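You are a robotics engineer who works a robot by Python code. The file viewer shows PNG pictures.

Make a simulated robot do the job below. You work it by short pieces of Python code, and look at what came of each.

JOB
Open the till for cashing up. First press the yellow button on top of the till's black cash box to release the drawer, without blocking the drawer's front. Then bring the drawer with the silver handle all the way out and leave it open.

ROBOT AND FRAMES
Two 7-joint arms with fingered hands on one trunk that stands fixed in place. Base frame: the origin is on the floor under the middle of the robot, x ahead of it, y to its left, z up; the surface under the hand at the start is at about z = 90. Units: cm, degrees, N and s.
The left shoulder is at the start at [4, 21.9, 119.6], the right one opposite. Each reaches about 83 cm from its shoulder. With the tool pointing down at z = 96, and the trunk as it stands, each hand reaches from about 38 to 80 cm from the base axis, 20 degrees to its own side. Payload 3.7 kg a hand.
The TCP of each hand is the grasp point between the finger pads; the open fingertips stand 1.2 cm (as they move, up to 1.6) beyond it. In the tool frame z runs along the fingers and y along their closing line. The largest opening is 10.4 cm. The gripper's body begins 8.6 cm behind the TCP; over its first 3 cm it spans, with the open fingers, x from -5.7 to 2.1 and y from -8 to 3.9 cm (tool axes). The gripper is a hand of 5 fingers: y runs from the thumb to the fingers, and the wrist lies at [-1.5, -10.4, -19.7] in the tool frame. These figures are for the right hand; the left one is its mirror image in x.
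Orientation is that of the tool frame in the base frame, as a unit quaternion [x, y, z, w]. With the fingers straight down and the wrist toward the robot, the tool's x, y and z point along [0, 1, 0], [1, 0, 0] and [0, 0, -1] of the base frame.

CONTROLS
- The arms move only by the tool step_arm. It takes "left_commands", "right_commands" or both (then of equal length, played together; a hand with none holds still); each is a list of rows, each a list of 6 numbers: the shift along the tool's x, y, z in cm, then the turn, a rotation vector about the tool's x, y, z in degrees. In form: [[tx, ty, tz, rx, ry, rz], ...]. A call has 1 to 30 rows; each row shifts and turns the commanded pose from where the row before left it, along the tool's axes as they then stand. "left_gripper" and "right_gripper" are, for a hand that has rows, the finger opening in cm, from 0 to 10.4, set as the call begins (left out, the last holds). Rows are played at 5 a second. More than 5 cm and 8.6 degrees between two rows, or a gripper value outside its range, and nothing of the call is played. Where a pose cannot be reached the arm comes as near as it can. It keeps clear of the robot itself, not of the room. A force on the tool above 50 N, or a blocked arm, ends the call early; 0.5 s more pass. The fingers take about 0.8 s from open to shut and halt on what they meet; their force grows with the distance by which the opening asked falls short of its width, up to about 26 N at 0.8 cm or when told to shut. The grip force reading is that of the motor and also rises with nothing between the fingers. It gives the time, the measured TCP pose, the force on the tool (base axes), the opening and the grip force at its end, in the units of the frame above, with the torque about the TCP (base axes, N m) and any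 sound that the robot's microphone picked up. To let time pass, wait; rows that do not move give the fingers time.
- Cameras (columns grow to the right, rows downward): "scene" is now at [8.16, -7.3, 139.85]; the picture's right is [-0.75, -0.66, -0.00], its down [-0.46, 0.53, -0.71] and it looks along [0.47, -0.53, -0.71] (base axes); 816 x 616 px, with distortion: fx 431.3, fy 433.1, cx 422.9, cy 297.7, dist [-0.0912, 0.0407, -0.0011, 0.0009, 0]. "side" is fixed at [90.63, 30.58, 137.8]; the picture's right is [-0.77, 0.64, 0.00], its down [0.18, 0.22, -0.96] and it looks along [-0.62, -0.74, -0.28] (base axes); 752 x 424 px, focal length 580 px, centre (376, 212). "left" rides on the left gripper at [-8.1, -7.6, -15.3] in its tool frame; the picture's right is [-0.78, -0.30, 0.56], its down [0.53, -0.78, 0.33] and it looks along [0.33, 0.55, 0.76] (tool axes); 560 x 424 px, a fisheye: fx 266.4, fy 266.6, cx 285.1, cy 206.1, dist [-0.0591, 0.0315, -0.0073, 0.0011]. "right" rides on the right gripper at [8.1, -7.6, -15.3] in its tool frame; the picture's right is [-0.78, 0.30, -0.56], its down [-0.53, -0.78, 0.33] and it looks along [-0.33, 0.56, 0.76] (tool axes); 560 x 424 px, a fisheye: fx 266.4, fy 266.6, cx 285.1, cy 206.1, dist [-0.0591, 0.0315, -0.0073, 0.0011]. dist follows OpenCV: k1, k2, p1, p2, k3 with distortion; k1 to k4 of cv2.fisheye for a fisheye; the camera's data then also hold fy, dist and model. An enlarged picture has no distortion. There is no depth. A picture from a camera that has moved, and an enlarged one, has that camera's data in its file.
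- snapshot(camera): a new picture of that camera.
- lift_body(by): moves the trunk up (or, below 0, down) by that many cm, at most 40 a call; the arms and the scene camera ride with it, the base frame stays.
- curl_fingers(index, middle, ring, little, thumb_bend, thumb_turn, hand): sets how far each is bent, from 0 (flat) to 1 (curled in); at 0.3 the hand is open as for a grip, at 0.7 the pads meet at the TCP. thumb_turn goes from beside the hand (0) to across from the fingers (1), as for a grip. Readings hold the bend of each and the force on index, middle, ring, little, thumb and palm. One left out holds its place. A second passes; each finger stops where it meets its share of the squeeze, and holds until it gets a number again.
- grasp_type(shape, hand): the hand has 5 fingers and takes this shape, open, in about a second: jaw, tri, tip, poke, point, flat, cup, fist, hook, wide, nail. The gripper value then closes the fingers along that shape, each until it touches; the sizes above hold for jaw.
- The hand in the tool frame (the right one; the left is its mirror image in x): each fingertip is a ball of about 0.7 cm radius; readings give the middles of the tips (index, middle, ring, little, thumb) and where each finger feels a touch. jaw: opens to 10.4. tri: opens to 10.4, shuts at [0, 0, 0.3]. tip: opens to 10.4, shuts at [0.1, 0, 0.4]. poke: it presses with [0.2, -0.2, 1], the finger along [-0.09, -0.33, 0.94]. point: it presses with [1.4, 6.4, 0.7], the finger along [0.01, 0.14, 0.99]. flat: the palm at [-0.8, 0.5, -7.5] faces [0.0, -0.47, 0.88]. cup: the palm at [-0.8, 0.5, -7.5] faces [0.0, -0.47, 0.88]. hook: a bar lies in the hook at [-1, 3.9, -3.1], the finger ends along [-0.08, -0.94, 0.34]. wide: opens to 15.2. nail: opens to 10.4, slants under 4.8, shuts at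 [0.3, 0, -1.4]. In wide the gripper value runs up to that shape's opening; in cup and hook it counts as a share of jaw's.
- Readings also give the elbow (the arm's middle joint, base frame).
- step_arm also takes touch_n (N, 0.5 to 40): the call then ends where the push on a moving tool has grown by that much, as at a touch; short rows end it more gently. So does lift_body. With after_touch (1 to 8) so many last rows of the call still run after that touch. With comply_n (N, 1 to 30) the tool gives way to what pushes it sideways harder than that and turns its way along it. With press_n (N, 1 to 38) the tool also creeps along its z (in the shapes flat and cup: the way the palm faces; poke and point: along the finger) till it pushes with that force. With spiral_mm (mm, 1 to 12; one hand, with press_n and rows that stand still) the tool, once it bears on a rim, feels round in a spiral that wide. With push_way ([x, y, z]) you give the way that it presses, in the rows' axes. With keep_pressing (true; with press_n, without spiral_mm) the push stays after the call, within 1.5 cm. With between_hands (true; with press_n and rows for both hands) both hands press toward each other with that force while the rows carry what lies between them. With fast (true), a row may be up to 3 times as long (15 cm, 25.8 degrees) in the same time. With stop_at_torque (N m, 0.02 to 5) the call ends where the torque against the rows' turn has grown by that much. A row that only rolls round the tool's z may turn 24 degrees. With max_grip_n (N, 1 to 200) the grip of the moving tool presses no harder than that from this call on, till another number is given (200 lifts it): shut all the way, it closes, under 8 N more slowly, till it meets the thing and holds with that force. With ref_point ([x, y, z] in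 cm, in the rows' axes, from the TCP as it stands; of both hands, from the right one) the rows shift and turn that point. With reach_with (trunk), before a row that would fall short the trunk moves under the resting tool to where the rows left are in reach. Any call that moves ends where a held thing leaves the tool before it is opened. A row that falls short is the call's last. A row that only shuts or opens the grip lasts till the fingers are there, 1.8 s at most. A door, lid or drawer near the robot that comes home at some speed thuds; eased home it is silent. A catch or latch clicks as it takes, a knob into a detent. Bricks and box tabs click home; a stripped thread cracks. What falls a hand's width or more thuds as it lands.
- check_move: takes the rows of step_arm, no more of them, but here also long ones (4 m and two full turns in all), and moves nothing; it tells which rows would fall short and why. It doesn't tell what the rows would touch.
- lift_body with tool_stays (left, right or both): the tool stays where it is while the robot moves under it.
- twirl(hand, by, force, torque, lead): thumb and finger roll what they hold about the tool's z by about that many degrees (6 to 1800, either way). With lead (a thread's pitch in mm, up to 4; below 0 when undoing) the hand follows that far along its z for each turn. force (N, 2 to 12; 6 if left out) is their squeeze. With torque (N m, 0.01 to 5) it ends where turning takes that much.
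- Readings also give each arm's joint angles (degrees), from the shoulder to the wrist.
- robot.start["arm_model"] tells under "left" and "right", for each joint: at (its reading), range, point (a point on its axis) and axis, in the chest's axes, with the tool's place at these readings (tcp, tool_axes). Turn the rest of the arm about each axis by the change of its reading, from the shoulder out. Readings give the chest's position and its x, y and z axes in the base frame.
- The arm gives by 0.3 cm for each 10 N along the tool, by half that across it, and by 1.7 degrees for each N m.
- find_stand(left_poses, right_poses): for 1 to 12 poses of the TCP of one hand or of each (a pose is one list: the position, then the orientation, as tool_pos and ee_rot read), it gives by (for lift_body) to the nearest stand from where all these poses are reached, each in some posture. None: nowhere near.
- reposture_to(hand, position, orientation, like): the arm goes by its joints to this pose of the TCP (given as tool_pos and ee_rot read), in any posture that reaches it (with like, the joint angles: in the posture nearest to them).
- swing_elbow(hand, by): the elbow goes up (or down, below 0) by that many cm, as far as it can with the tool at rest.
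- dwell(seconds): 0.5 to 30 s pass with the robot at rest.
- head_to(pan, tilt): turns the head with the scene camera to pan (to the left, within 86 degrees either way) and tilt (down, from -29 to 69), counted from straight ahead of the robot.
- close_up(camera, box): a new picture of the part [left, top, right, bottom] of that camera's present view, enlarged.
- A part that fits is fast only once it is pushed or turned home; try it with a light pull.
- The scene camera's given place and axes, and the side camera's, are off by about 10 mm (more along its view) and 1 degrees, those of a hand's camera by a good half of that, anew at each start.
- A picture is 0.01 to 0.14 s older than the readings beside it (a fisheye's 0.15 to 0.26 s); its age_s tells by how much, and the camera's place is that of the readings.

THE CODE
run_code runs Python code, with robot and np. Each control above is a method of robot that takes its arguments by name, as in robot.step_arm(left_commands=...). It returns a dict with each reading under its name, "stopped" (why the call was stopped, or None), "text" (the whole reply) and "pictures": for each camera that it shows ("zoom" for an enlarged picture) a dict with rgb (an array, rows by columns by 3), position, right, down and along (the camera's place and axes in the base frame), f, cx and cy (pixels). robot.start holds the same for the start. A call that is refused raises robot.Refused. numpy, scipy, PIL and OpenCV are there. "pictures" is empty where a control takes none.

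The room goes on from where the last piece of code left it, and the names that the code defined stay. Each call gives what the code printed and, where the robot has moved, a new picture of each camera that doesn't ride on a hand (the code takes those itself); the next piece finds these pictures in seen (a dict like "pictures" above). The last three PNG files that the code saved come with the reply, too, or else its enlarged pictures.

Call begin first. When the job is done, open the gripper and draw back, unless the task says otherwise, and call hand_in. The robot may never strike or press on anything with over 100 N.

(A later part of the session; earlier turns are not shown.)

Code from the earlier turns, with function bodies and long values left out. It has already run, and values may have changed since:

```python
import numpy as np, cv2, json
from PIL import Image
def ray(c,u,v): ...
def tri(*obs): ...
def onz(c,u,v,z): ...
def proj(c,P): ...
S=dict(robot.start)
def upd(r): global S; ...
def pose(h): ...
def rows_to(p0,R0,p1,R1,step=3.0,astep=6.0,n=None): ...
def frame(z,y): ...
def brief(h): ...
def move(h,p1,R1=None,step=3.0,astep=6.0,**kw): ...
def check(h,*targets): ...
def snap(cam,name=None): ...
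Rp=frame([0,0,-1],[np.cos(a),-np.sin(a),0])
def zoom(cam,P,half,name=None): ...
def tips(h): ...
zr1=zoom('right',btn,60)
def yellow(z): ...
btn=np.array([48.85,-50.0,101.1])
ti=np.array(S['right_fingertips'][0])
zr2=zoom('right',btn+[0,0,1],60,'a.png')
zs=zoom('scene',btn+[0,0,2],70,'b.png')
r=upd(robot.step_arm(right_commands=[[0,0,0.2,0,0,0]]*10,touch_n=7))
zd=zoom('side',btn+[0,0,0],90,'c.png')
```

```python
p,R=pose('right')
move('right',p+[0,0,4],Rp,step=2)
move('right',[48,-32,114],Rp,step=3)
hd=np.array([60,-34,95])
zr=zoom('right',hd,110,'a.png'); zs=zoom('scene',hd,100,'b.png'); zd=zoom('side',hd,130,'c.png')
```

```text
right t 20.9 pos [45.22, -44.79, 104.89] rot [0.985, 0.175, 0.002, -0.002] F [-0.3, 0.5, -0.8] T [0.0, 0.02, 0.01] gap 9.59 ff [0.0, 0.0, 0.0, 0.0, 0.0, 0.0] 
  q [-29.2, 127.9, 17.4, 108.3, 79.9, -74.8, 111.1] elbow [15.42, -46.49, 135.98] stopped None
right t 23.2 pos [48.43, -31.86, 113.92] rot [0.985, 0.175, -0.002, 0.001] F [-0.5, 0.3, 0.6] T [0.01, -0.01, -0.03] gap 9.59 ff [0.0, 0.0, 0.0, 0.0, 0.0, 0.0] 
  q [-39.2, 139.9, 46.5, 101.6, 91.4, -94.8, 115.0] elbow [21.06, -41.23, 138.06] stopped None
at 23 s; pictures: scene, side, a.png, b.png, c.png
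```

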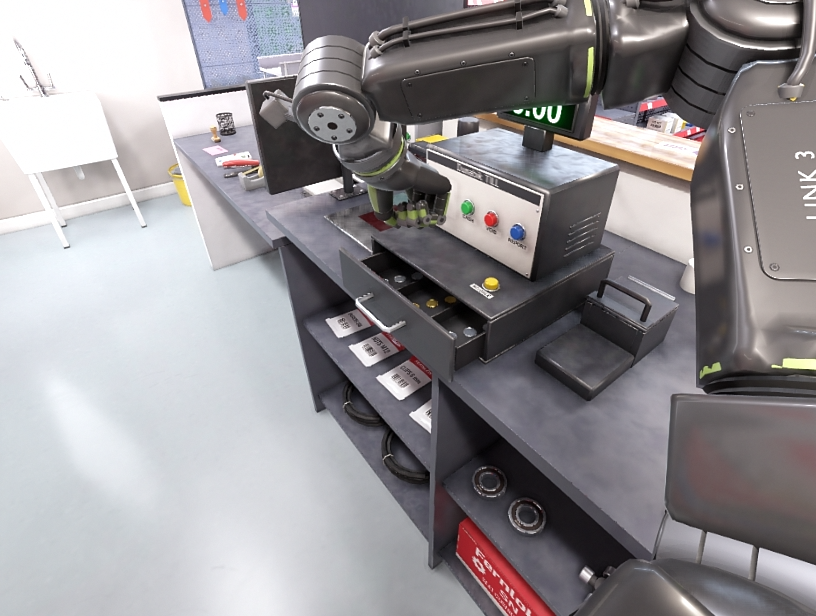

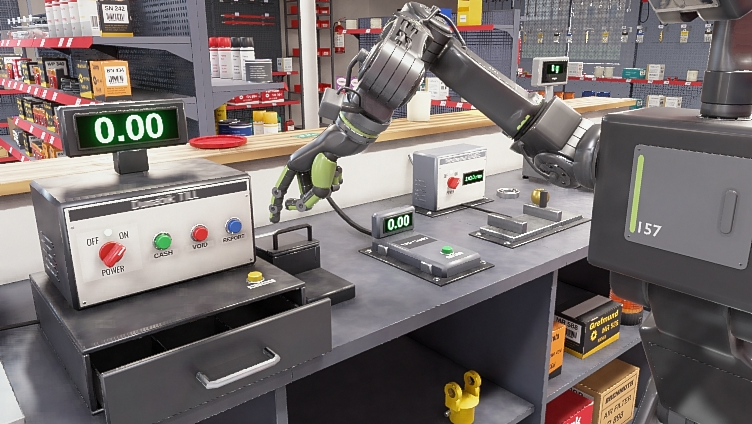

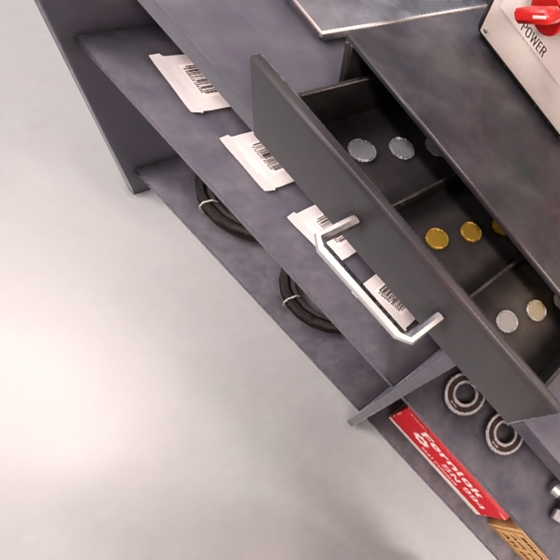

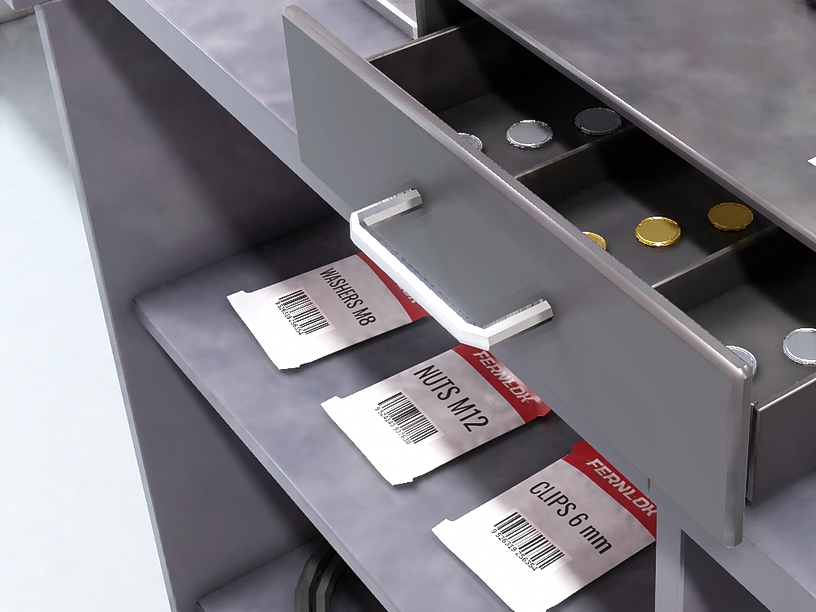

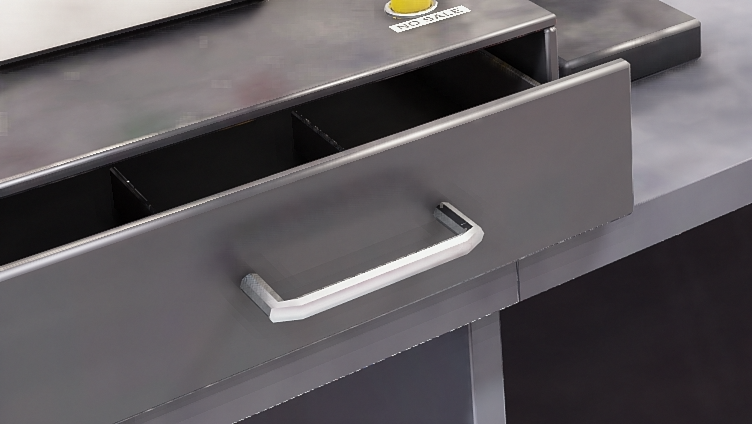

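```python
for k,(a,b,c) in {'root far':((356,220),(417,198),(249,283)),'root near':((440,316),(547,309),(444,211)),
 'bar far':((321,247),(359,233),(288,310)),'bar near':((403,338),(474,338),(466,241)),
 'top near':((556,411),(744,372),(629,63))}.items():
    print(k,*tri((zr,*a),(zs,*b),(zd,*c)),'|',*tri((zr,*a),(zd,*c)))
hb=np.array([59.8,-33.8,95.0])
for name,sgn in (('fingers on top/behind',1),('thumb on top',-1)):
  for tilt in (0,20,40,60,80):
    t=np.radians(tilt)
    z=np.array([0,-np.cos(t),-np.sin(t)]); y=sgn*np.array([0,-np.sin(t),np.cos(t)])
    Rg=frame(z,y)
    print(name,tilt,end=': ')
    p0,R0=pose('right');rows=[]
    for p1 in (hb-z*10,hb,hb+[0,10,0],hb+[0,20,0]):
        rr=rows_to(p0,R0,p1,Rg,step=10,astep=25);rows+=rr;p0=p1;R0=Rg
    r=robot.check_move(right_commands=rows);print(len(rows),r['text'].split('right fingertips')[0][:700])
```

```text
root far [ 65.01 -37.01  95.4 ] [0.49, 0.84, 0.45] | [ 64.94 -36.92  94.84] [0.12, 0.12]
root near [ 54.96 -36.88  95.57] [0.42, 0.86, 0.53] | [ 54.8  -36.85  94.9 ] [0.08, 0.08]
bar far [ 64.49 -33.67  95.35] [0.6, 0.8, 0.38] | [ 64.43 -33.55  94.82] [0.26, 0.26]
bar near [ 55.45 -33.6   95.49] [0.54, 0.79, 0.44] | [ 55.32 -33.5   94.92] [0.23, 0.23]
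top near [ 43.47 -37.07 100.05] [0.49, 0.94, 0.51] | [ 43.35 -36.81  99.58] [0.08, 0.08]
fingers on top/behind 0: 7 right hand would fall short: row 1, 2, 3, 4, 5, 6, 7 (row 1: joint 2, 6 at its end (1 is at the shoulder); short by 0.7 cm and 3.0 degrees; the last pose is in reach with the trunk moved by -30.0 cm; with reach_with the robot looks for a place from which the rows are in reach)

fingers on top/behind 20: 7 right hand would fall short: row 1, 2, 3, 4, 5, 6, 7 (row 1: joint 2, 6 at its end (1 is at the shoulder); short by 1.5 cm and 6.0 degrees; no clear posture reaches the last pose from here; with reach_with the robot looks for a place from which the rows are in reach)

fingers on top/behind 40: 6 right hand would fall short: row 2, 3, 4, 5, 6 (row 2: joint 1, 2, 6 at its end (1 is at the shoulder); short by 6.1 cm and 18.0 degrees; no clear posture reaches the last pose from here; it does with the tool turned by [21.0, -14.0, 16.0] degrees about the base axes; with reach_with the robot looks for a place from which the rows are in reach)

fingers on top/behind 60: 5 right hand would fall short: row 1, 2, 3, 4, 5 (row 1: joint 1, 2, 6 at its end (1 is at the shoulder); short by 0.8 cm and 2.0 degrees; the last pose is in reach with the trunk moved by -5.0 cm; with reach_with the robot looks for a place from which the rows are in reach)

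fingers on top/behind 80: 6 right hand would fall short: row 2, 3, 4, 5, 6 (row 2: joint 1, 2 at its end (1 is at the shoulder); short by 5.2 cm and 8.0 degrees; another posture of the arm reaches the last pose; with reach_with the robot looks for a place from which the rows are in reach)

thumb on top 0: 10 right hand would fall short: row 3, 4, 5, 6, 7, 8, 9, 10 (row 3: joint 1, 2 at its end (1 is at the shoulder); short by 3.5 cm and 24.0 degrees; no clear posture reaches the last pose from here; it does with the tool turned by [21.0, 0.0, 21.0] degrees about the base axes; with reach_with the robot looks for a place from which the rows are in reach)

thumb on top 20: 11 right hand would fall short: row 3, 4, 5, 6, 7, 8, 9, 10, 11 (row 3: joint 1, 2 at its end (1 is at the shoulder); short by 0.6 cm and 4.0 degrees; no clear posture reaches the last pose from here; it does with the tool turned by [21.0, -7.0, 20.0] degrees about the base axes; with reach_with the robot looks for a place from which the rows are in reach)

thumb on top 40: 10 right hand would fall short: row 5, 6, 7, 8, 9, 10 (row 5: joint 1, 2 at its end (1 is at the shoulder); short by 1.5 cm and 13.0 degrees; another posture of the arm reaches the last pose; with reach_with the robot looks for a place from which the rows are in reach)

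thumb on top 60: 10 right hand would fall short: row 7, 8, 9, 10 (row 7: joint 1, 2 at its end (1 is at the shoulder); short by 2.1 cm and 20.0 degrees; another posture of the arm reaches the last pose; with reach_with the robot looks for a place from which the rows are in reach)

thumb on top 80: 11 right hand would fall short: row 7, 8, 9, 10, 11 (row 7: joint 1, 2 at its end (1 is at the shoulder); short by 0.9 cm and 8.0 degrees; another posture of the arm reaches the last pose; with reach_with the robot looks for a place from which the rows are in reach)
at 23 s; pictures: scene, side
```

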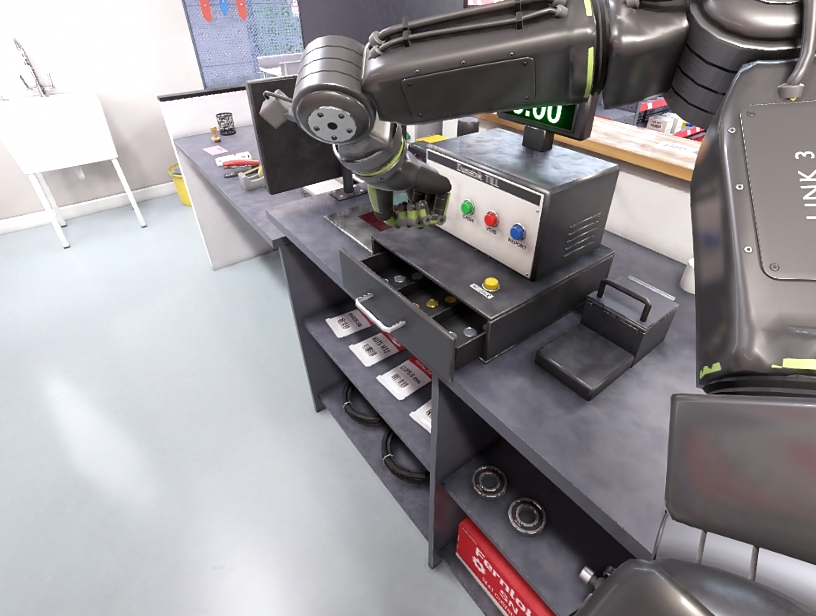

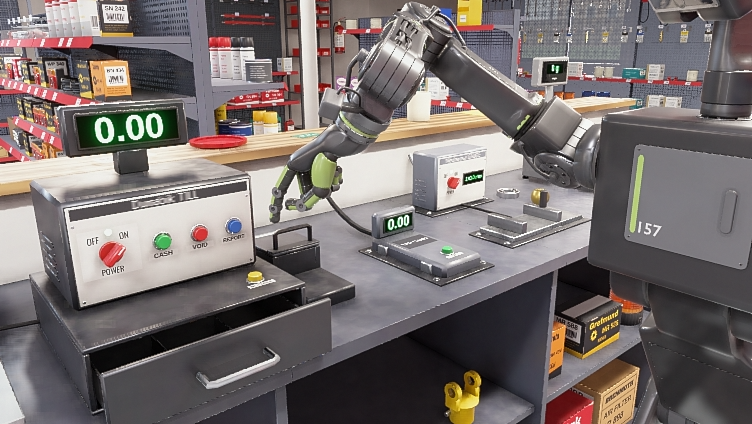

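```python
from scipy.optimize import least_squares
AM=robot.start['arm_model']
def rodr(a,t):
    K=np.array([[0,-a[2],a[1]],[a[2],0,-a[0]],[-a[1],a[0],0]]);return np.eye(3)+np.sin(t)*K+(1-np.cos(t))*K@K
MD={h:dict(at=np.array(m['at']),pt=np.array(m['point']),ax=np.array([np.array(a)/np.linalg.norm(a) for a in m['axis']]),tcp=np.array(m['tcp']),T=np.array(m['tool_axes']).T,rg=np.array(m['range'])) for h,m in AM.items()}
def fk(h,q,dz=0,full=False):
    m=MD[h];R=np.eye(3);t=np.array([0.05,-0.1,119.42+dz]);P=[];A=[]
    for i in range(7):
        P.append(R@m['pt'][i]+t);A.append(R@m['ax'][i])
        Ri=rodr(m['ax'][i],np.radians(q[i]-m['at'][i]))
        t=t+R@(m['pt'][i]-Ri@m['pt'][i]);R=R@Ri
    if full: return R@m['tcp']+t,R@m['T'],np.array(P),np.array(A)
    return R@m['tcp']+t,R@m['T']
print(fk('right',S['right_joint angles'])[0],S['right_tool_pos'],fk('left',S['left_joint angles'])[0],S['left_tool_pos'])
def ik(h,p,Rm,q0,dz=0,margin=6,it=60):
    m=MD[h];lo=m['rg'][:,0]+margin;hi=m['rg'][:,1]-margin;q=np.clip(np.array(q0,float),lo,hi)
    for k in range(it):
        pp,RR,P,A=fk(h,q,dz,True)
        e=np.r_[p-pp,20*cv2.Rodrigues(Rm@RR.T)[0].ravel()]
        if np.linalg.norm(e)<0.1: break
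        J=np.r_[np.cross(A,pp-P).T,20*A.T]
        dq=J.T@np.linalg.solve(J@J.T+4*np.eye(6),e)
        fr=~(((q<=lo)&(dq<0))|((q>=hi)&(dq>0)))
        if not fr.all():
            J=J*fr;dq=J.T@np.linalg.solve(J@J.T+4*np.eye(6),e)
        dq=np.degrees(dq);dq*=min(1,25/max(1e-9,abs(dq).max()))
        q=np.clip(q+dq,lo,hi)
    return q,np.linalg.norm(e)
def grasp_R(sgn,tilt,swing):
    t=np.radians(tilt);s=np.radians(swing)
    z=np.array([0,-np.cos(t),-np.sin(t)]); y=sgn*np.array([0,-np.sin(t),np.cos(t)])
    return frame(z*np.cos(s)+np.array([1,0,0])*np.sin(s),y)
hb=np.array([59.9,-33.5,94.9])
rng=np.random.default_rng(0)
import time;t0=time.time()
res={}
for h in ('left','right'):
  for sgn in (1,-1):
    for dz in (0,-12):
      for tilt in (0,25,50,70):
        out=[]
        for swing in (0,15,30,45):
            Rm=grasp_R(sgn,tilt,swing).as_matrix();ok=None
            for s in range(5):
                q=S[h+'_joint angles'] if s==0 else rng.uniform(MD[h]['rg'][:,0],MD[h]['rg'][:,1])*0.7
                qs=[]
                for dy in (0,8,16,24):
                    q,e=ik(h,hb+[0,dy,0],Rm,q,dz,it=40)
                    if e>0.3:break
                    qs.append(q)
                if len(qs)==4: ok=qs;break
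            if ok: out.append(swing);res[h,sgn,dz,tilt,swing]=ok
        print(h,sgn,dz,tilt,out)
print(time.time()-t0)
```

```text
[ 48.11 -31.76 114.09] [48.43, -31.86, 113.92] [ 37.6   24.23 123.98] [37.92, 24.01, 124.06]
left 1 0 0 []
left 1 0 25 []
left 1 0 50 []
left 1 0 70 []
left 1 -12 0 []
left 1 -12 25 []
left 1 -12 50 []
left 1 -12 70 []
left -1 0 0 []
left -1 0 25 []
left -1 0 50 []
left -1 0 70 []
left -1 -12 0 []
left -1 -12 25 []
left -1 -12 50 []
left -1 -12 70 []
right 1 0 0 [45]
right 1 0 25 [45]
right 1 0 50 [45]
right 1 0 70 [30, 45]
right 1 -12 0 [30, 45]
right 1 -12 25 [30, 45]
right 1 -12 50 [45]
right 1 -12 70 [15, 45]
right -1 0 0 [30, 45]
right -1 0 25 [15, 30, 45]
right -1 0 50 [0, 15, 30, 45]
right -1 0 70 [0, 15, 30, 45]
right -1 -12 0 [30, 45]
right -1 -12 25 [15, 30, 45]
right -1 -12 50 [0, 15, 45]
right -1 -12 70 [0, 15, 30, 45]
16.05223298072815
at 23 s; pictures: none, as the robot has not moved
```

```python
for key in [('right',-1,0,50,0),('right',-1,0,50,15),('right',-1,0,50,30),('right',-1,0,25,15)]:
    print(key)
    for q in res[key]:
        p,R,P,A=fk('right',q,0,True);print('  ',q.round(0),'elbow',P[3].round(0),'wrist',P[5].round(0))
Rdown=frame([0,0,-1],[1,0,0])
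for sw in (0,10,20):
    Rg=grasp_R(-1,50,sw); zg=Rg.apply([0,0,1])
    print(sw)
    check('right',([50,-28,114],Rdown),(hb+[0,8,12],Rg),(hb+[0,3,5],Rg),(hb,Rg),(hb+[0,24,0],Rg))
```

```text
('right', -1, 0, 50, 0)
   [  67.   16.  -22.   45.   24. -108.  -87.] elbow [ 33. -30. 109.] wrist [ 61. -29. 117.]
   [  67.   10.  -28.   47.   28. -109.  -78.] elbow [ 34. -26. 109.] wrist [ 61. -21. 117.]
   [  69.    2.  -31.   44.   28. -108.  -71.] elbow [ 34. -22. 110.] wrist [ 61. -13. 117.]
   [  74.   -9.  -32.   31.   27. -102.  -66.] elbow [ 34. -16. 113.] wrist [ 61.  -5. 117.]
('right', -1, 0, 50, 15)
   [ 64.  33. -45.  68.  51. -97. -79.] elbow [ 29. -38. 109.] wrist [ 56. -29. 117.]
   [ 65.  25. -48.  70.  49. -99. -71.] elbow [ 31. -34. 108.] wrist [ 56. -21. 117.]
   [  67.   16.  -50.   67.   46. -100.  -64.] elbow [ 33. -29. 108.] wrist [ 56. -13. 117.]
   [ 69.   5. -53.  60.  43. -99. -59.] elbow [ 34. -23. 109.] wrist [ 56.  -5. 117.]
('right', -1, 0, 50, 30)
   [  67.   47.  -62.   83. -118.   78.  103.] elbow [ 26. -44. 112.] wrist [ 51. -30. 115.]
   [  69.   38.  -65.   85. -123.   81.  113.] elbow [ 28. -40. 111.] wrist [ 51. -22. 115.]
   [  70.   28.  -67.   84. -126.   84.  121.] elbow [ 31. -35. 111.] wrist [ 51. -14. 115.]
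   [  72.   17.  -69.   78. -129.   86.  126.] elbow [ 34. -29. 111.] wrist [ 51.  -6. 115.]
('right', -1, 0, 25, 15)
   [ 107.   21. -139.   68.   93.  -66.  -56.] elbow [ 33. -32. 127.] wrist [ 56. -20. 113.]
   [ 105.   12. -136.   65.   95.  -70.  -51.] elbow [ 35. -27. 126.] wrist [ 56. -12. 113.]
   [ 102.    1. -133.   57.   98.  -75.  -49.] elbow [ 35. -21. 125.] wrist [ 56.  -4. 113.]
   [  97.  -11. -131.   41.  100.  -80.  -52.] elbow [ 35. -14. 122.] wrist [ 56.   4. 113.]
0
15 right hand would fall short: row 8, 9, 10, 11, 12, 13, 14, 15 (row 8: joint 1, 2 at its end (1 is at the shoulder); short by 1.1 cm and 7.0 degrees; another posture of the arm reaches the last pose; with reach_with the robot looks for a place from which the rows are in reach)
right fingertips at the last pose, as now bent (base frame): [[58.4, -4.9, 90.8], [60.8, -6.6, 99.7], [62.3, -6.4, 100.4], [63.5, -6.2, 100.7], [58.0, -5.6, 95.0]]
10
16 right hand would fall short: row 10, 11, 12, 13, 14, 15, 16 (row 10: joint 1, 2 at its end (1 is at the shoulder); short by 2.2 cm and 17.0 degrees; another posture of the arm reaches the last pose; with reach_with the robot looks for a place from which the rows are in reach)
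right fingertips at the last pose, as now bent (base frame): [[58.4, -5.0, 90.7], [59.8, -6.5, 99.8], [61.2, -6.2, 100.6], [62.3, -5.8, 101.1], [57.6, -5.8, 94.7]]
20
16 right hand would fall short: row 14, 15, 16 (row 14: joint 1, 2 at its end (1 is at the shoulder); short by 7.1 cm and 0.0 degrees; another posture of the arm reaches the last pose; with reach_with the robot looks for a place from which the rows are in reach)
right fingertips at the last pose, as now bent (base frame): [[58.5, -5.2, 90.5], [58.8, -6.6, 99.7], [60.0, -6.1, 100.7], [61.0, -5.6, 101.3], [57.2, -6.1, 94.4]]
at 23 s; pictures: scene, side
```

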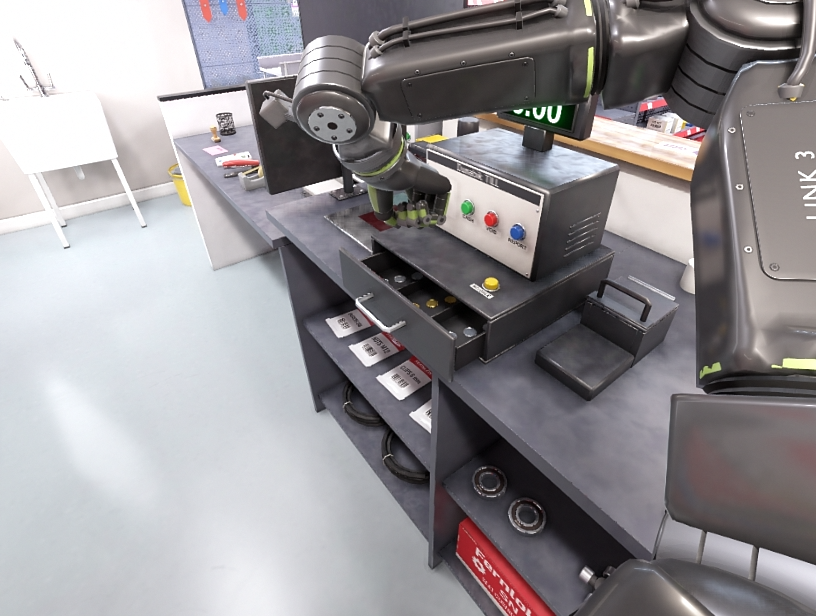

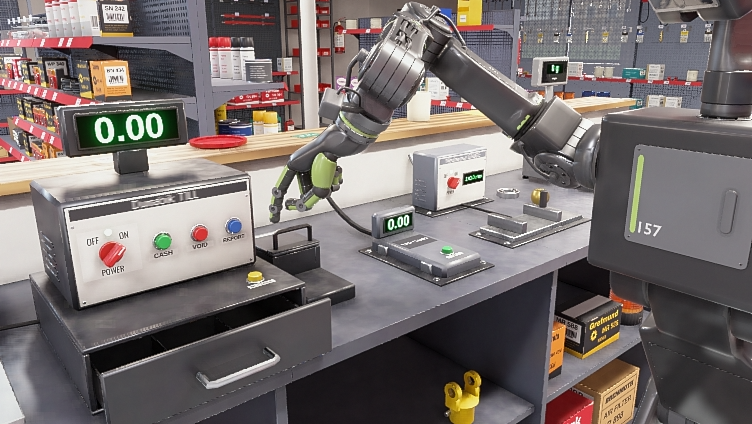

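```python
Rg=grasp_R(-1,50,12)
pre=np.array([56,-24,113.])
for seed in ([67,25,-48,70,49,-99,-71],[90,35,-85,70,80,-90,-65],[105,35,-100,70,90,-90,-60]):
    q1,e=ik('right',pre,Rg.as_matrix(),seed,margin=10,it=200);print('target',q1.round(0),e)
    q0=np.array(S['right_joint angles'])
    for s in np.linspace(0,1,7):
        p,R,P,A=fk('right',q0+(q1-q0)*s,0,True);print('   tcp',p.round(0),'elbow',P[3].round(0),'wrist',P[5].round(0),'cam',(p+R@[8.1,-7.6,-15.3]).round(0))
    q=q1
    for pp in (hb+[0,3,5],hb,hb+[0,10,0],hb+[0,20,0]):
        q,e=ik('right',pp,Rg.as_matrix(),q);print('     ',q.round(0),round(e,2),fk('right',q,0,True)[2][3].round(0))
```

```text
target [  99.   31.  -75.   72.   83. -105.  -58.] 0.007149539786034548
   tcp [ 48. -32. 114.] elbow [ 21. -41. 138.] wrist [ 43. -22. 134.] cam [ 53. -22. 129.]
   tcp [ 41. -48. 118.] elbow [ 11. -48. 136.] wrist [ 39. -40. 138.] cam [ 48. -39. 133.]
   tcp [ 35. -55. 112.] elbow [  5. -52. 127.] wrist [ 34. -53. 134.] cam [ 42. -49. 128.]
   tcp [ 35. -53. 103.] elbow [  7. -53. 118.] wrist [ 35. -56. 126.] cam [ 40. -48. 121.]
   tcp [ 42. -44. 100.] elbow [ 16. -51. 113.] wrist [ 44. -50. 121.] cam [ 42. -40. 118.]
   tcp [ 50. -34. 103.] elbow [ 26. -45. 115.] wrist [ 52. -36. 125.] cam [ 44. -30. 121.]
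   tcp [ 56. -24. 113.] elbow [ 32. -36. 124.] wrist [ 53. -19. 135.] cam [ 45. -21. 128.]
      [ 86.  35. -79.  65.  77. -90. -68.] 0.01 [ 31. -38. 118.]
      [ 81.  38. -79.  64.  75. -84. -72.] 0.01 [ 30. -40. 116.]
      [ 82.  28. -81.  66.  74. -86. -60.] 0.05 [ 33. -35. 116.]
      [ 83.  15. -82.  60.  72. -87. -53.] 0.06 [ 35. -28. 116.]
target [ 101.   32.  -80.   72.   86. -102.  -57.] 0.09033845158970139
   tcp [ 48. -32. 114.] elbow [ 21. -41. 138.] wrist [ 43. -22. 134.] cam [ 53. -22. 129.]
   tcp [ 41. -48. 117.] elbow [ 10. -48. 136.] wrist [ 39. -40. 138.] cam [ 48. -40. 133.]
   tcp [ 35. -55. 112.] elbow [  5. -52. 128.] wrist [ 34. -53. 134.] cam [ 42. -49. 128.]
   tcp [ 35. -52. 103.] elbow [  7. -53. 118.] wrist [ 35. -56. 125.] cam [ 40. -47. 121.]
   tcp [ 42. -43. 100.] elbow [ 16. -51. 113.] wrist [ 44. -49. 121.] cam [ 42. -39. 118.]
   tcp [ 50. -33. 103.] elbow [ 26. -45. 116.] wrist [ 52. -36. 125.] cam [ 44. -29. 121.]
   tcp [ 56. -24. 113.] elbow [ 31. -37. 125.] wrist [ 53. -19. 135.] cam [ 45. -21. 128.]
      [ 89.  36. -84.  65.  80. -88. -68.] 0.01 [ 31. -39. 119.]
      [ 84.  38. -85.  64.  79. -82. -71.] 0.01 [ 30. -40. 117.]
      [ 84.  28. -86.  66.  77. -83. -60.] 0.05 [ 33. -35. 117.]
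      [ 85.  15. -86.  60.  76. -84. -52.] 0.06 [ 35. -28. 117.]
target [110.  32. -95.  72.  97. -95. -58.] 0.02302793220657077
   tcp [ 48. -32. 114.] elbow [ 21. -41. 138.] wrist [ 43. -22. 134.] cam [ 53. -22. 129.]
   tcp [ 41. -48. 117.] elbow [ 10. -48. 136.] wrist [ 38. -41. 138.] cam [ 48. -40. 133.]
   tcp [ 35. -54. 110.] elbow [  5. -53. 127.] wrist [ 33. -54. 133.] cam [ 42. -49. 127.]
   tcp [ 36. -50. 102.] elbow [  7. -53. 118.] wrist [ 36. -56. 124.] cam [ 41. -47. 120.]
   tcp [ 43. -40.  99.] elbow [ 16. -51. 114.] wrist [ 45. -48. 120.] cam [ 43. -38. 118.]
   tcp [ 50. -31. 103.] elbow [ 26. -45. 118.] wrist [ 52. -34. 125.] cam [ 44. -28. 121.]
   tcp [ 56. -24. 113.] elbow [ 30. -37. 129.] wrist [ 53. -19. 135.] cam [ 45. -21. 128.]
      [ 97.  35. -99.  65.  90. -81. -67.] 0.01 [ 31. -39. 123.]
      [  92.   38. -100.   64.   89.  -75.  -71.] 0.01 [ 30. -40. 120.]
      [  92.   28. -100.   66.   88.  -76.  -59.] 0.05 [ 33. -35. 120.]
      [  92.   15. -100.   60.   88.  -77.  -51.] 0.06 [ 35. -28. 120.]
at 23 s; pictures: none, as the robot has not moved
```

```python
def sim(q0,q1,n=7):
    q0=np.array(q0,float);q1=np.array(q1,float)
    for s in np.linspace(0,1,n):
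        p,R,P,A=fk('right',q0+(q1-q0)*s,0,True);print('   tcp',p.round(0),'elbow',P[3].round(0),'wrist',P[5].round(0),'cam',(p+R@[8.1,-7.6,-15.3]).round(0))
qs=np.array(robot.start['right_joint angles'])
pre=np.array([54,-24,118.])
q1,e=ik('right',pre,Rg.as_matrix(),[110,35,-95,72,95,-95,-58],margin=10,it=200);print(q1.round(0),e)
print('start->target');sim(qs,q1)
print('now->start');sim(S['right_joint angles'],qs)
check('right',([45,-40,124],Rp),([31,-48,126],Rdown))
```

```text
[ 115.   32.  -93.   73.   99. -100.  -57.] 0.011931647565852053
start->target
   tcp [ 31. -48. 126.] elbow [  2. -53. 123.] wrist [ 20. -49. 146.] cam [ 23. -39. 141.]
   tcp [ 36. -46. 122.] elbow [  7. -53. 120.] wrist [ 27. -51. 142.] cam [ 27. -40. 138.]
   tcp [ 41. -42. 118.] elbow [ 13. -52. 119.] wrist [ 35. -48. 139.] cam [ 32. -39. 135.]
   tcp [ 45. -37. 116.] elbow [ 19. -50. 120.] wrist [ 42. -43. 137.] cam [ 36. -35. 133.]
   tcp [ 49. -31. 116.] elbow [ 24. -46. 122.] wrist [ 47. -35. 138.] cam [ 39. -30. 132.]
   tcp [ 52. -27. 116.] elbow [ 28. -42. 126.] wrist [ 50. -27. 138.] cam [ 41. -26. 132.]
   tcp [ 54. -24. 118.] elbow [ 29. -37. 131.] wrist [ 51. -19. 140.] cam [ 43. -21. 133.]
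now->start
   tcp [ 48. -32. 114.] elbow [ 21. -41. 138.] wrist [ 43. -22. 134.] cam [ 53. -22. 129.]
   tcp [ 44. -38. 120.] elbow [ 14. -44. 140.] wrist [ 39. -29. 140.] cam [ 49. -28. 135.]
   tcp [ 40. -43. 124.] elbow [  8. -47. 138.] wrist [ 34. -35. 144.] cam [ 44. -33. 140.]
   tcp [ 35. -47. 126.] elbow [  3. -49. 135.] wrist [ 29. -41. 147.] cam [ 38. -36. 142.]
   tcp [ 32. -48. 126.] elbow [  1. -51. 131.] wrist [ 25. -45. 147.] cam [ 32. -38. 142.]
   tcp [ 31. -48. 126.] elbow [  0. -52. 127.] wrist [ 22. -48. 146.] cam [ 27. -39. 142.]
   tcp [ 31. -48. 126.] elbow [  2. -53. 123.] wrist [ 20. -49. 146.] cam [ 23. -39. 141.]
6 every row is in reach
right fingertips at the last pose, as now bent (base frame): [[37.1, -46.7, 126.1], [30.1, -49.0, 131.8], [29.8, -50.5, 132.4], [29.8, -51.7, 132.8], [33.9, -46.2, 128.8]]
at 23 s; pictures: scene, side
```

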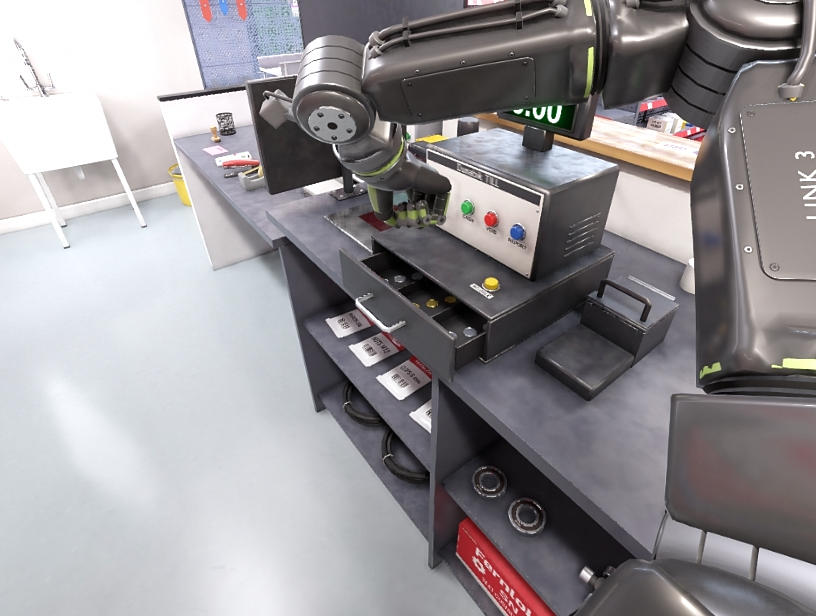

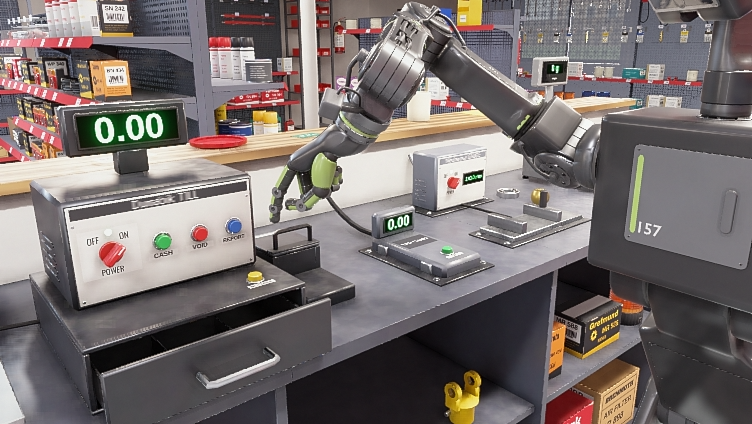

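```python
upd(robot.reposture_to(hand='right',position=[31,-48,126],orientation=[float(x) for x in Rdown.as_quat()],like=[float(x) for x in qs]));brief('right')
if np.abs(np.array(S['right_joint angles'])-qs).max()<25:
    upd(robot.reposture_to(hand='right',position=[float(x) for x in pre],orientation=[float(x) for x in Rg.as_quat()],like=[float(x) for x in q1]));brief('right')
    upd(robot.grasp_type(shape='jaw',hand='right'))
    r=upd(robot.step_arm(right_commands=[[0]*6]*4,right_gripper=3.5));print(r['text'])
    check('right',(hb+[0,6,10],Rg),(hb,Rg),(hb+[0,22,0],Rg))
```

```text
right t 27.3 pos [30.99, -47.94, 126.03] rot [0.708, 0.706, 0.0, 0.0] F [-1.0, -0.3, 0.5] T [0.0, 0.02, 0.03] gap 9.59 ff [0.1, 0.0, 0.0, 0.1, 0.0, 0.0] 
  q [51.0, 105.5, -6.9, 102.2, 106.2, -94.0, 10.1] elbow [-1.21, -52.83, 126.39] stopped None
right t 30.4 pos [54.07, -23.82, 118.03] rot [-0.036, 0.934, -0.341, 0.097] F [0.3, -0.6, 1.5] T [0.0, 0.03, 0.01] gap 9.59 ff [0.0, 0.1, 0.0, 0.0, 0.0, 0.1] 
  q [111.8, 32.0, -87.7, 73.1, 95.7, -103.0, -55.9] elbow [29.83, -36.94, 130.4] stopped None
t: 34.1
left_tool_pos: [37.84, 24.14, 123.94]
left_ee_rot: [0.708, 0.706, -0.002, 0.0]
left_wrist_force: [0.5, -0.2, -0.5]
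left_mean force: [-0.1, 0.04, -0.16]
left_torque: [-0.03, 0.0, -0.02]
left_finger_gap: 10.35
left_grasp_force: 0.0
left_shape: jaw
left_bend: [0.3, 0.3, 0.3, 0.3, 0.3, 0.97]
left_finger forces: [0.1, 0.0, 0.1, 0.0, 0.0, 0.0]
left_fingertips: [[-0.54, 5.81, 0.35], [1.13, 5.94, 0.37], [2.8, 6.01, 0.04], [4.27, 5.7, -1.91], [0.04, -5.93, 0.18]]
left_joint angles: [133.5, 63.0, -86.8, 120.9, 97.1, -96.2, 58.3]
left_elbow: [16.05, 49.19, 130.72]
right_tool_pos: [54.09, -24.09, 118.12]
right_ee_rot: [-0.035, 0.935, -0.34, 0.097]
right_wrist_force: [0.1, -0.4, -0.5]
right_mean force: [0.07, -0.2, 0.0]
right_torque: [-0.02, -0.03, 0.0]
right_finger_gap: 3.54
right_grasp_force: 0.0
right_shape: jaw
right_bend: [0.56, 0.56, 0.56, 0.56, 0.57, 1.0]
right_finger forces: [0.0, 0.1, 0.0, 0.1, 0.0, 0.0]
right_fingertips: [[0.63, 2.5, 0.36], [-1.04, 2.47, 0.37], [-2.76, 2.59, -0.04], [-4.27, 2.77, -1.22], [0.0, -2.44, 0.27]]
right_joint angles: [111.8, 32.3, -87.6, 73.3, 95.7, -103.1, -56.0]
right_elbow: [29.78, -37.07, 130.31]
right joints allow a turn about the tool's z of: [200.0, -60.0]
trunk travel left (down, up): [-43.2, 3.9]
chest position: [0.29, 0.1, 119.72]
chest axes: [[1.0, 0.0, -0.0022], [0.0, 1.0, -0.0005], [0.0022, 0.0005, 1.0]]
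head pan, tilt: [-37.9, 36.1]
7 every row is in reach
right fingertips at the last pose, as now bent (base frame): [[59.3, -9.8, 92.8], [61.0, -9.6, 93.0], [62.5, -9.1, 93.6], [63.8, -7.9, 94.6], [59.9, -13.5, 96.2]]
at 34 s; pictures: scene, side
```

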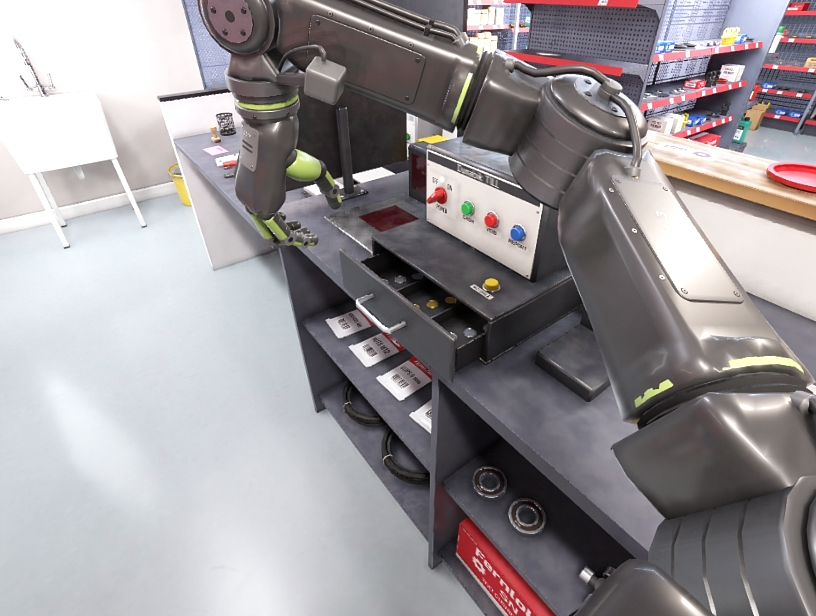

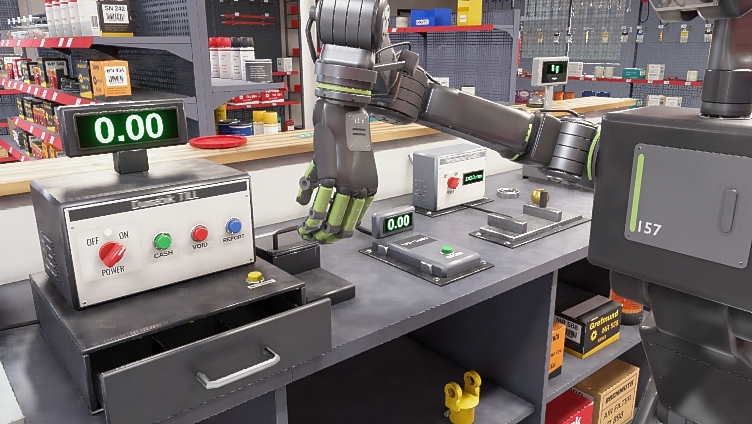

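```python
zg=Rg.apply([0,0,1]); yg=Rg.apply([0,1,0])
g0=hb+[-0.6,0,0]
move('right',g0-zg*12+[0,1,0],Rg,step=2.5)
move('right',g0-zg*5+yg*0.3,Rg,step=1.5,touch_n=5)
upd(robot.dwell(seconds=0.5));print(tips('right'))
zr=zoom('right',hb,100,'a.png'); zs=zoom('scene',hb+[0,0,3],80,'b.png'); zd=zoom('side',hb+[0,0,3],110,'c.png')
for z in (zr,zs,zd): print([proj(z,t).round(0) for t in tips('right')],[proj(z,hb+[d,0,0]).round(0) for d in (-4.55,0,4.55)])
```

```text
right t 35.9 pos [56.67, -24.83, 103.77] rot [-0.036, 0.934, -0.342, 0.096] F [0.0, 0.5, 0.5] T [0.01, -0.05, 0.04] gap 3.54 ff [0.0, 0.0, 0.1, 0.0, 0.1, 0.1] 
  q [98.5, 34.8, -92.4, 76.8, 88.1, -88.6, -55.5] elbow [30.92, -37.99, 123.27] stopped None
right t 39.4 pos [58.24, -30.24, 98.42] rot [-0.037, 0.934, -0.34, 0.099] F [-1.5, 0.5, -0.8] T [0.02, 0.03, -0.01] gap 3.54 ff [0.0, 0.0, 0.0, 0.0, 0.0, 0.0] 
  q [92.7, 38.8, -93.7, 72.6, 85.2, -81.9, -63.3] elbow [29.81, -39.94, 120.98] stopped None
[[ 57.68 -28.65  96.42]
 [ 59.31 -28.45  96.7 ]
 [ 60.91 -27.86  97.21]
 [ 62.13 -26.78  98.22]
 [ 58.28 -32.29  99.77]]
[array([369., 131.]), array([407., 157.]), array([453., 176.]), array([511., 185.]), array([336., 283.])] [array([207., 180.]), array([303., 245.]), array([381., 298.])]
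[array([323., 435.]), array([290., 404.]), array([248., 374.]), array([195., 343.]), array([403., 298.])] [array([495., 447.]), array([419., 376.]), array([350., 310.])]
[array([494., 281.]), array([459., 291.]), array([428., 302.]), array([410., 302.]), array([428., 171.])] [array([484., 243.]), array([383., 283.]), array([275., 325.])]
at 40 s; pictures: scene, side, a.png, b.png, c.png
```

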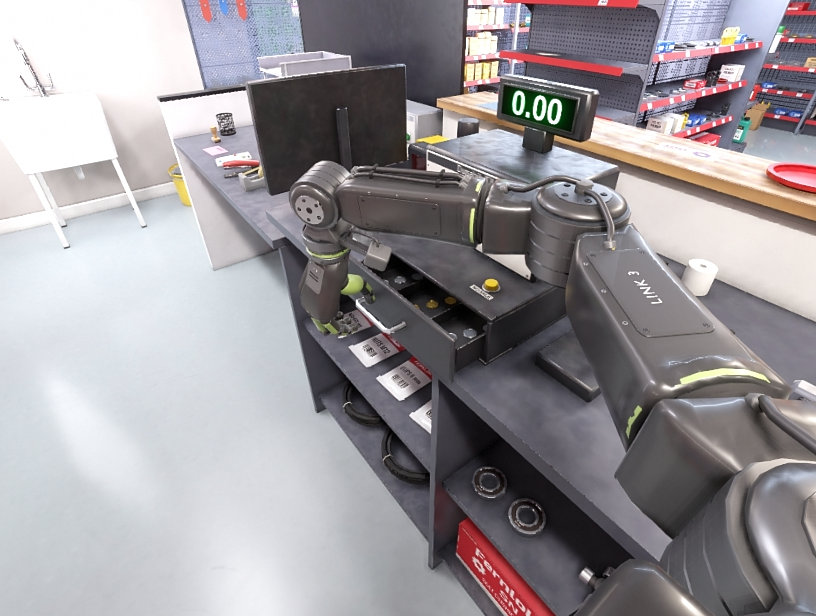

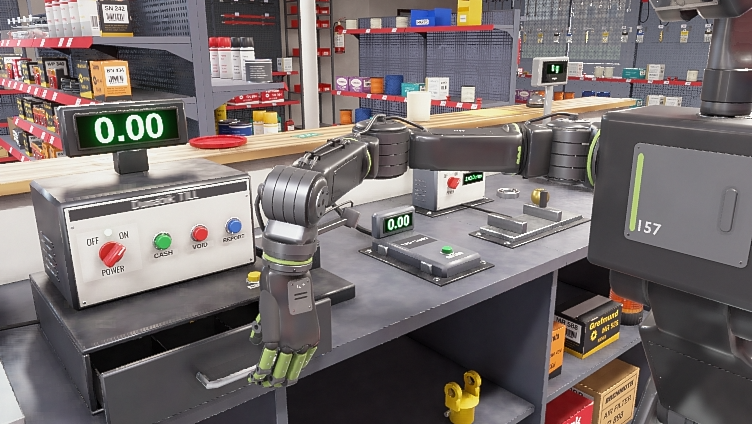

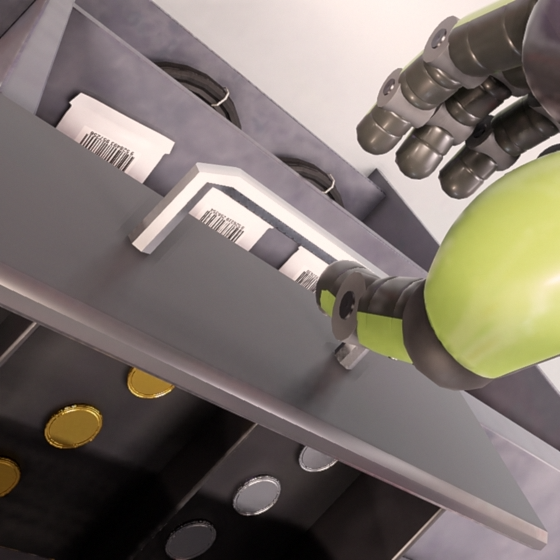

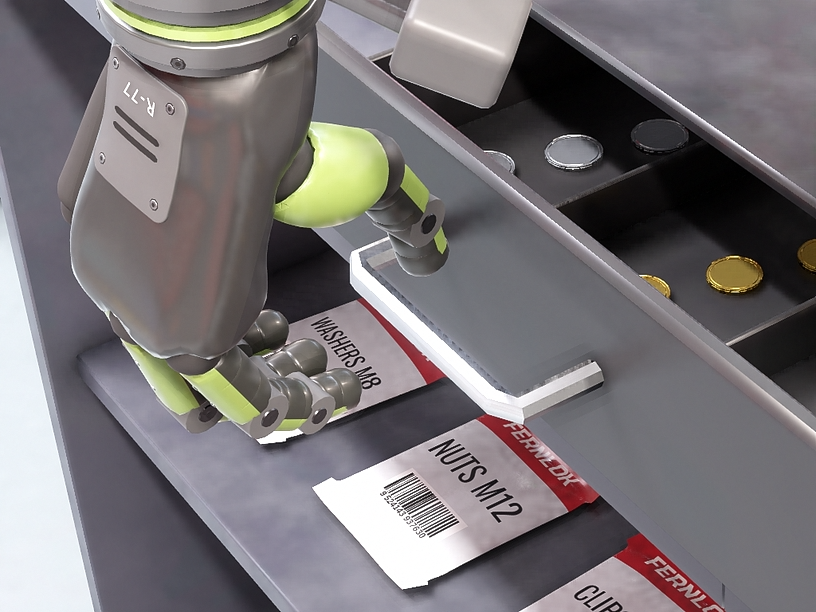

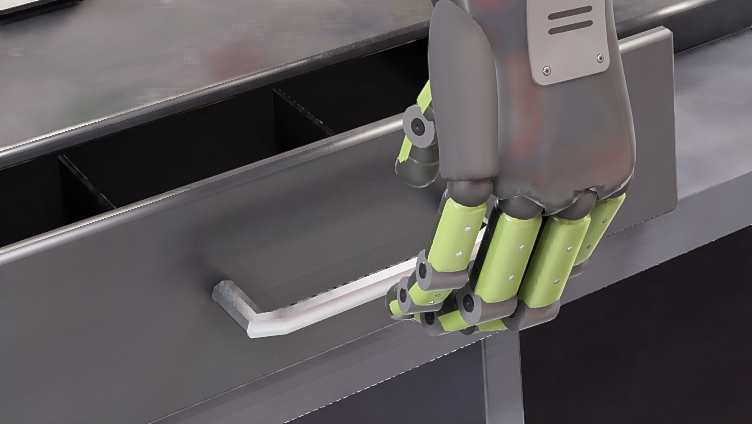

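```python
upd(robot.step_arm(right_commands=[[0]*6]*3,right_gripper=3.0))
move('right',g0+zg*0.6+yg*0.35,Rg,step=0.6,touch_n=3)
print(tips('right'),S.get('right_touch'))
zr=zoom('right',hb,80,'a.png'); zs=zoom('scene',hb+[0,0,2],70,'b.png'); zd=zoom('side',hb+[0,0,2],100,'c.png')
```

```text
right t 43.6 pos [59.68, -33.4, 94.29] rot [-0.037, 0.934, -0.34, 0.099] F [0.4, 0.4, 0.2] T [-0.03, 0.01, 0.0] gap 2.89 ff [0.0, 0.0, 0.0, 0.0, 0.0, 0.0] 
  q [88.0, 39.1, -93.7, 66.1, 83.9, -77.2, -69.6] elbow [29.9, -40.15, 118.99] stopped None
[[ 59.18 -32.01  92.49]
 [ 60.87 -31.79  92.78]
 [ 62.26 -31.26  93.24]
 [ 63.63 -30.14  94.33]
 [ 59.78 -35.35  95.51]] [[1.63, 6.89, 0.16], None, None, None, None]
at 44 s; pictures: scene, side, a.png, b.png, c.png
```

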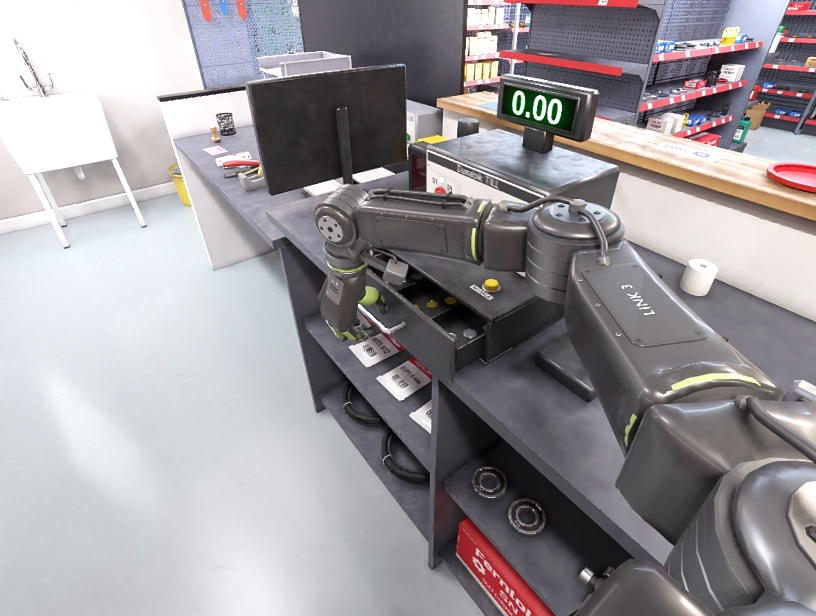

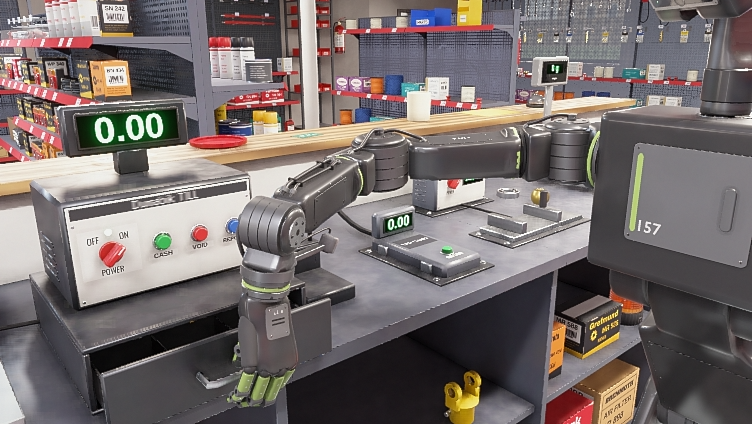

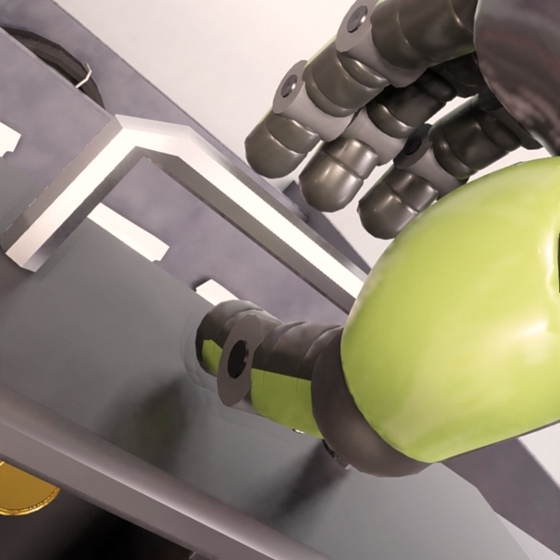

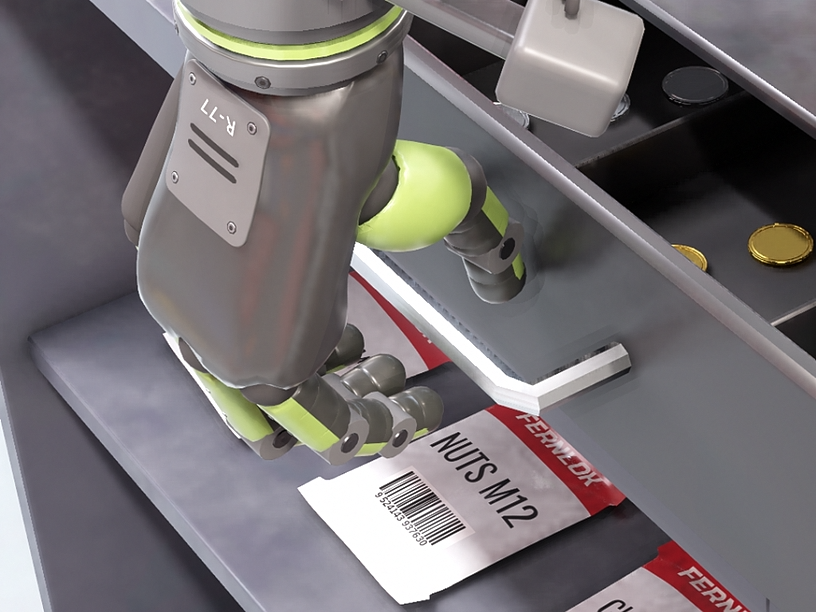

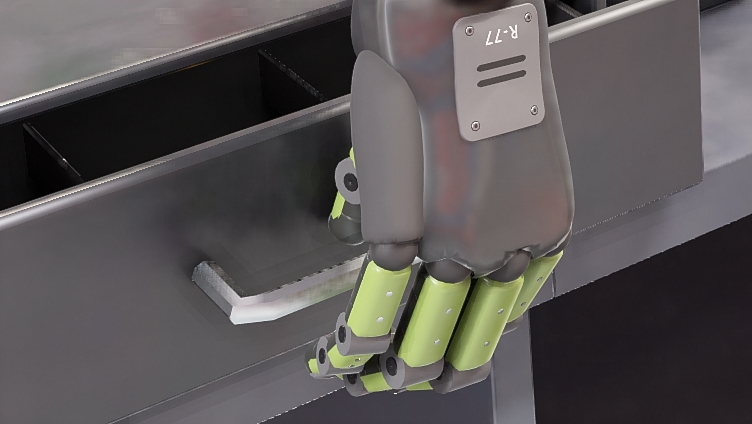

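```python
move('right',g0+zg*0.8+yg*0.2,Rg,step=0.6,touch_n=3)
S.pop('right_touch',None)
r=upd(robot.step_arm(right_commands=[[0]*6]*5,right_gripper=0));print(r['text'][r['text'].find('right_tool_pos'):])
print(tips('right'))
zr=zoom('right',hb,80,'a.png'); zs=zoom('scene',hb+[0,0,2],70,'b.png')
```

```text
right t 44.2 pos [59.45, -33.83, 94.18] rot [-0.037, 0.934, -0.34, 0.1] F [0.1, 0.5, 0.9] T [0.01, -0.01, -0.02] gap 2.88 ff [0.1, 0.1, 0.0, 0.0, 1.3, 0.0] 
  q [87.9, 39.8, -93.6, 66.7, 83.8, -77.1, -69.8] elbow [29.49, -40.82, 118.83] stopped None
right_tool_pos: [59.51, -34.03, 94.07]
right_ee_rot: [-0.04, 0.935, -0.337, 0.104]
right_wrist_force: [1.2, 0.5, -1.6]
right_mean force: [-0.56, 0.86, -0.36]
right_torque: [-0.02, -0.08, 0.41]
right_finger_gap: 0.0
right_grasp_force: 25.9
right_shape: jaw
right_bend: [0.7, 0.72, 0.7, 0.71, 0.71, 1.0]
right_finger forces: [11.6, 0.0, 3.2, 9.3, 26.4, 0.1]
right_fingertips: [[0.58, 0.37, 0.37], [-0.99, 0.11, 0.19], [-2.71, 0.82, -0.03], [-4.39, 0.45, -1.23], [0.04, -0.39, 0.25]]
right_touch: [[0.76, 0.48, -1.22], -, [-2.79, 0.37, -0.24], [-4.72, 0.3, -0.53], [0.03, -0.33, -0.61]]
right_joint angles: [87.7, 40.3, -93.5, 67.4, 83.7, -76.7, -69.9]
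right_elbow: [29.38, -40.84, 118.48]
right joints allow a turn about the tool's z of: [240.0, -60.0]
trunk travel left (down, up): [-43.2, 3.9]
chest position: [0.41, 0.12, 119.82]
chest axes: [[1.0, 0.0001, -0.0031], [-0.0001, 1.0, 0.0], [0.0031, 0.0, 1.0]]
head pan, tilt: [-37.9, 36.1]
[[ 59.02 -34.06  93.46]
 [ 60.52 -33.92  94.02]
 [ 62.14 -32.99  94.02]
 [ 63.52 -32.28  95.44]
 [ 59.53 -34.49  94.12]]
at 47 s; pictures: scene, side, a.png, b.png
```

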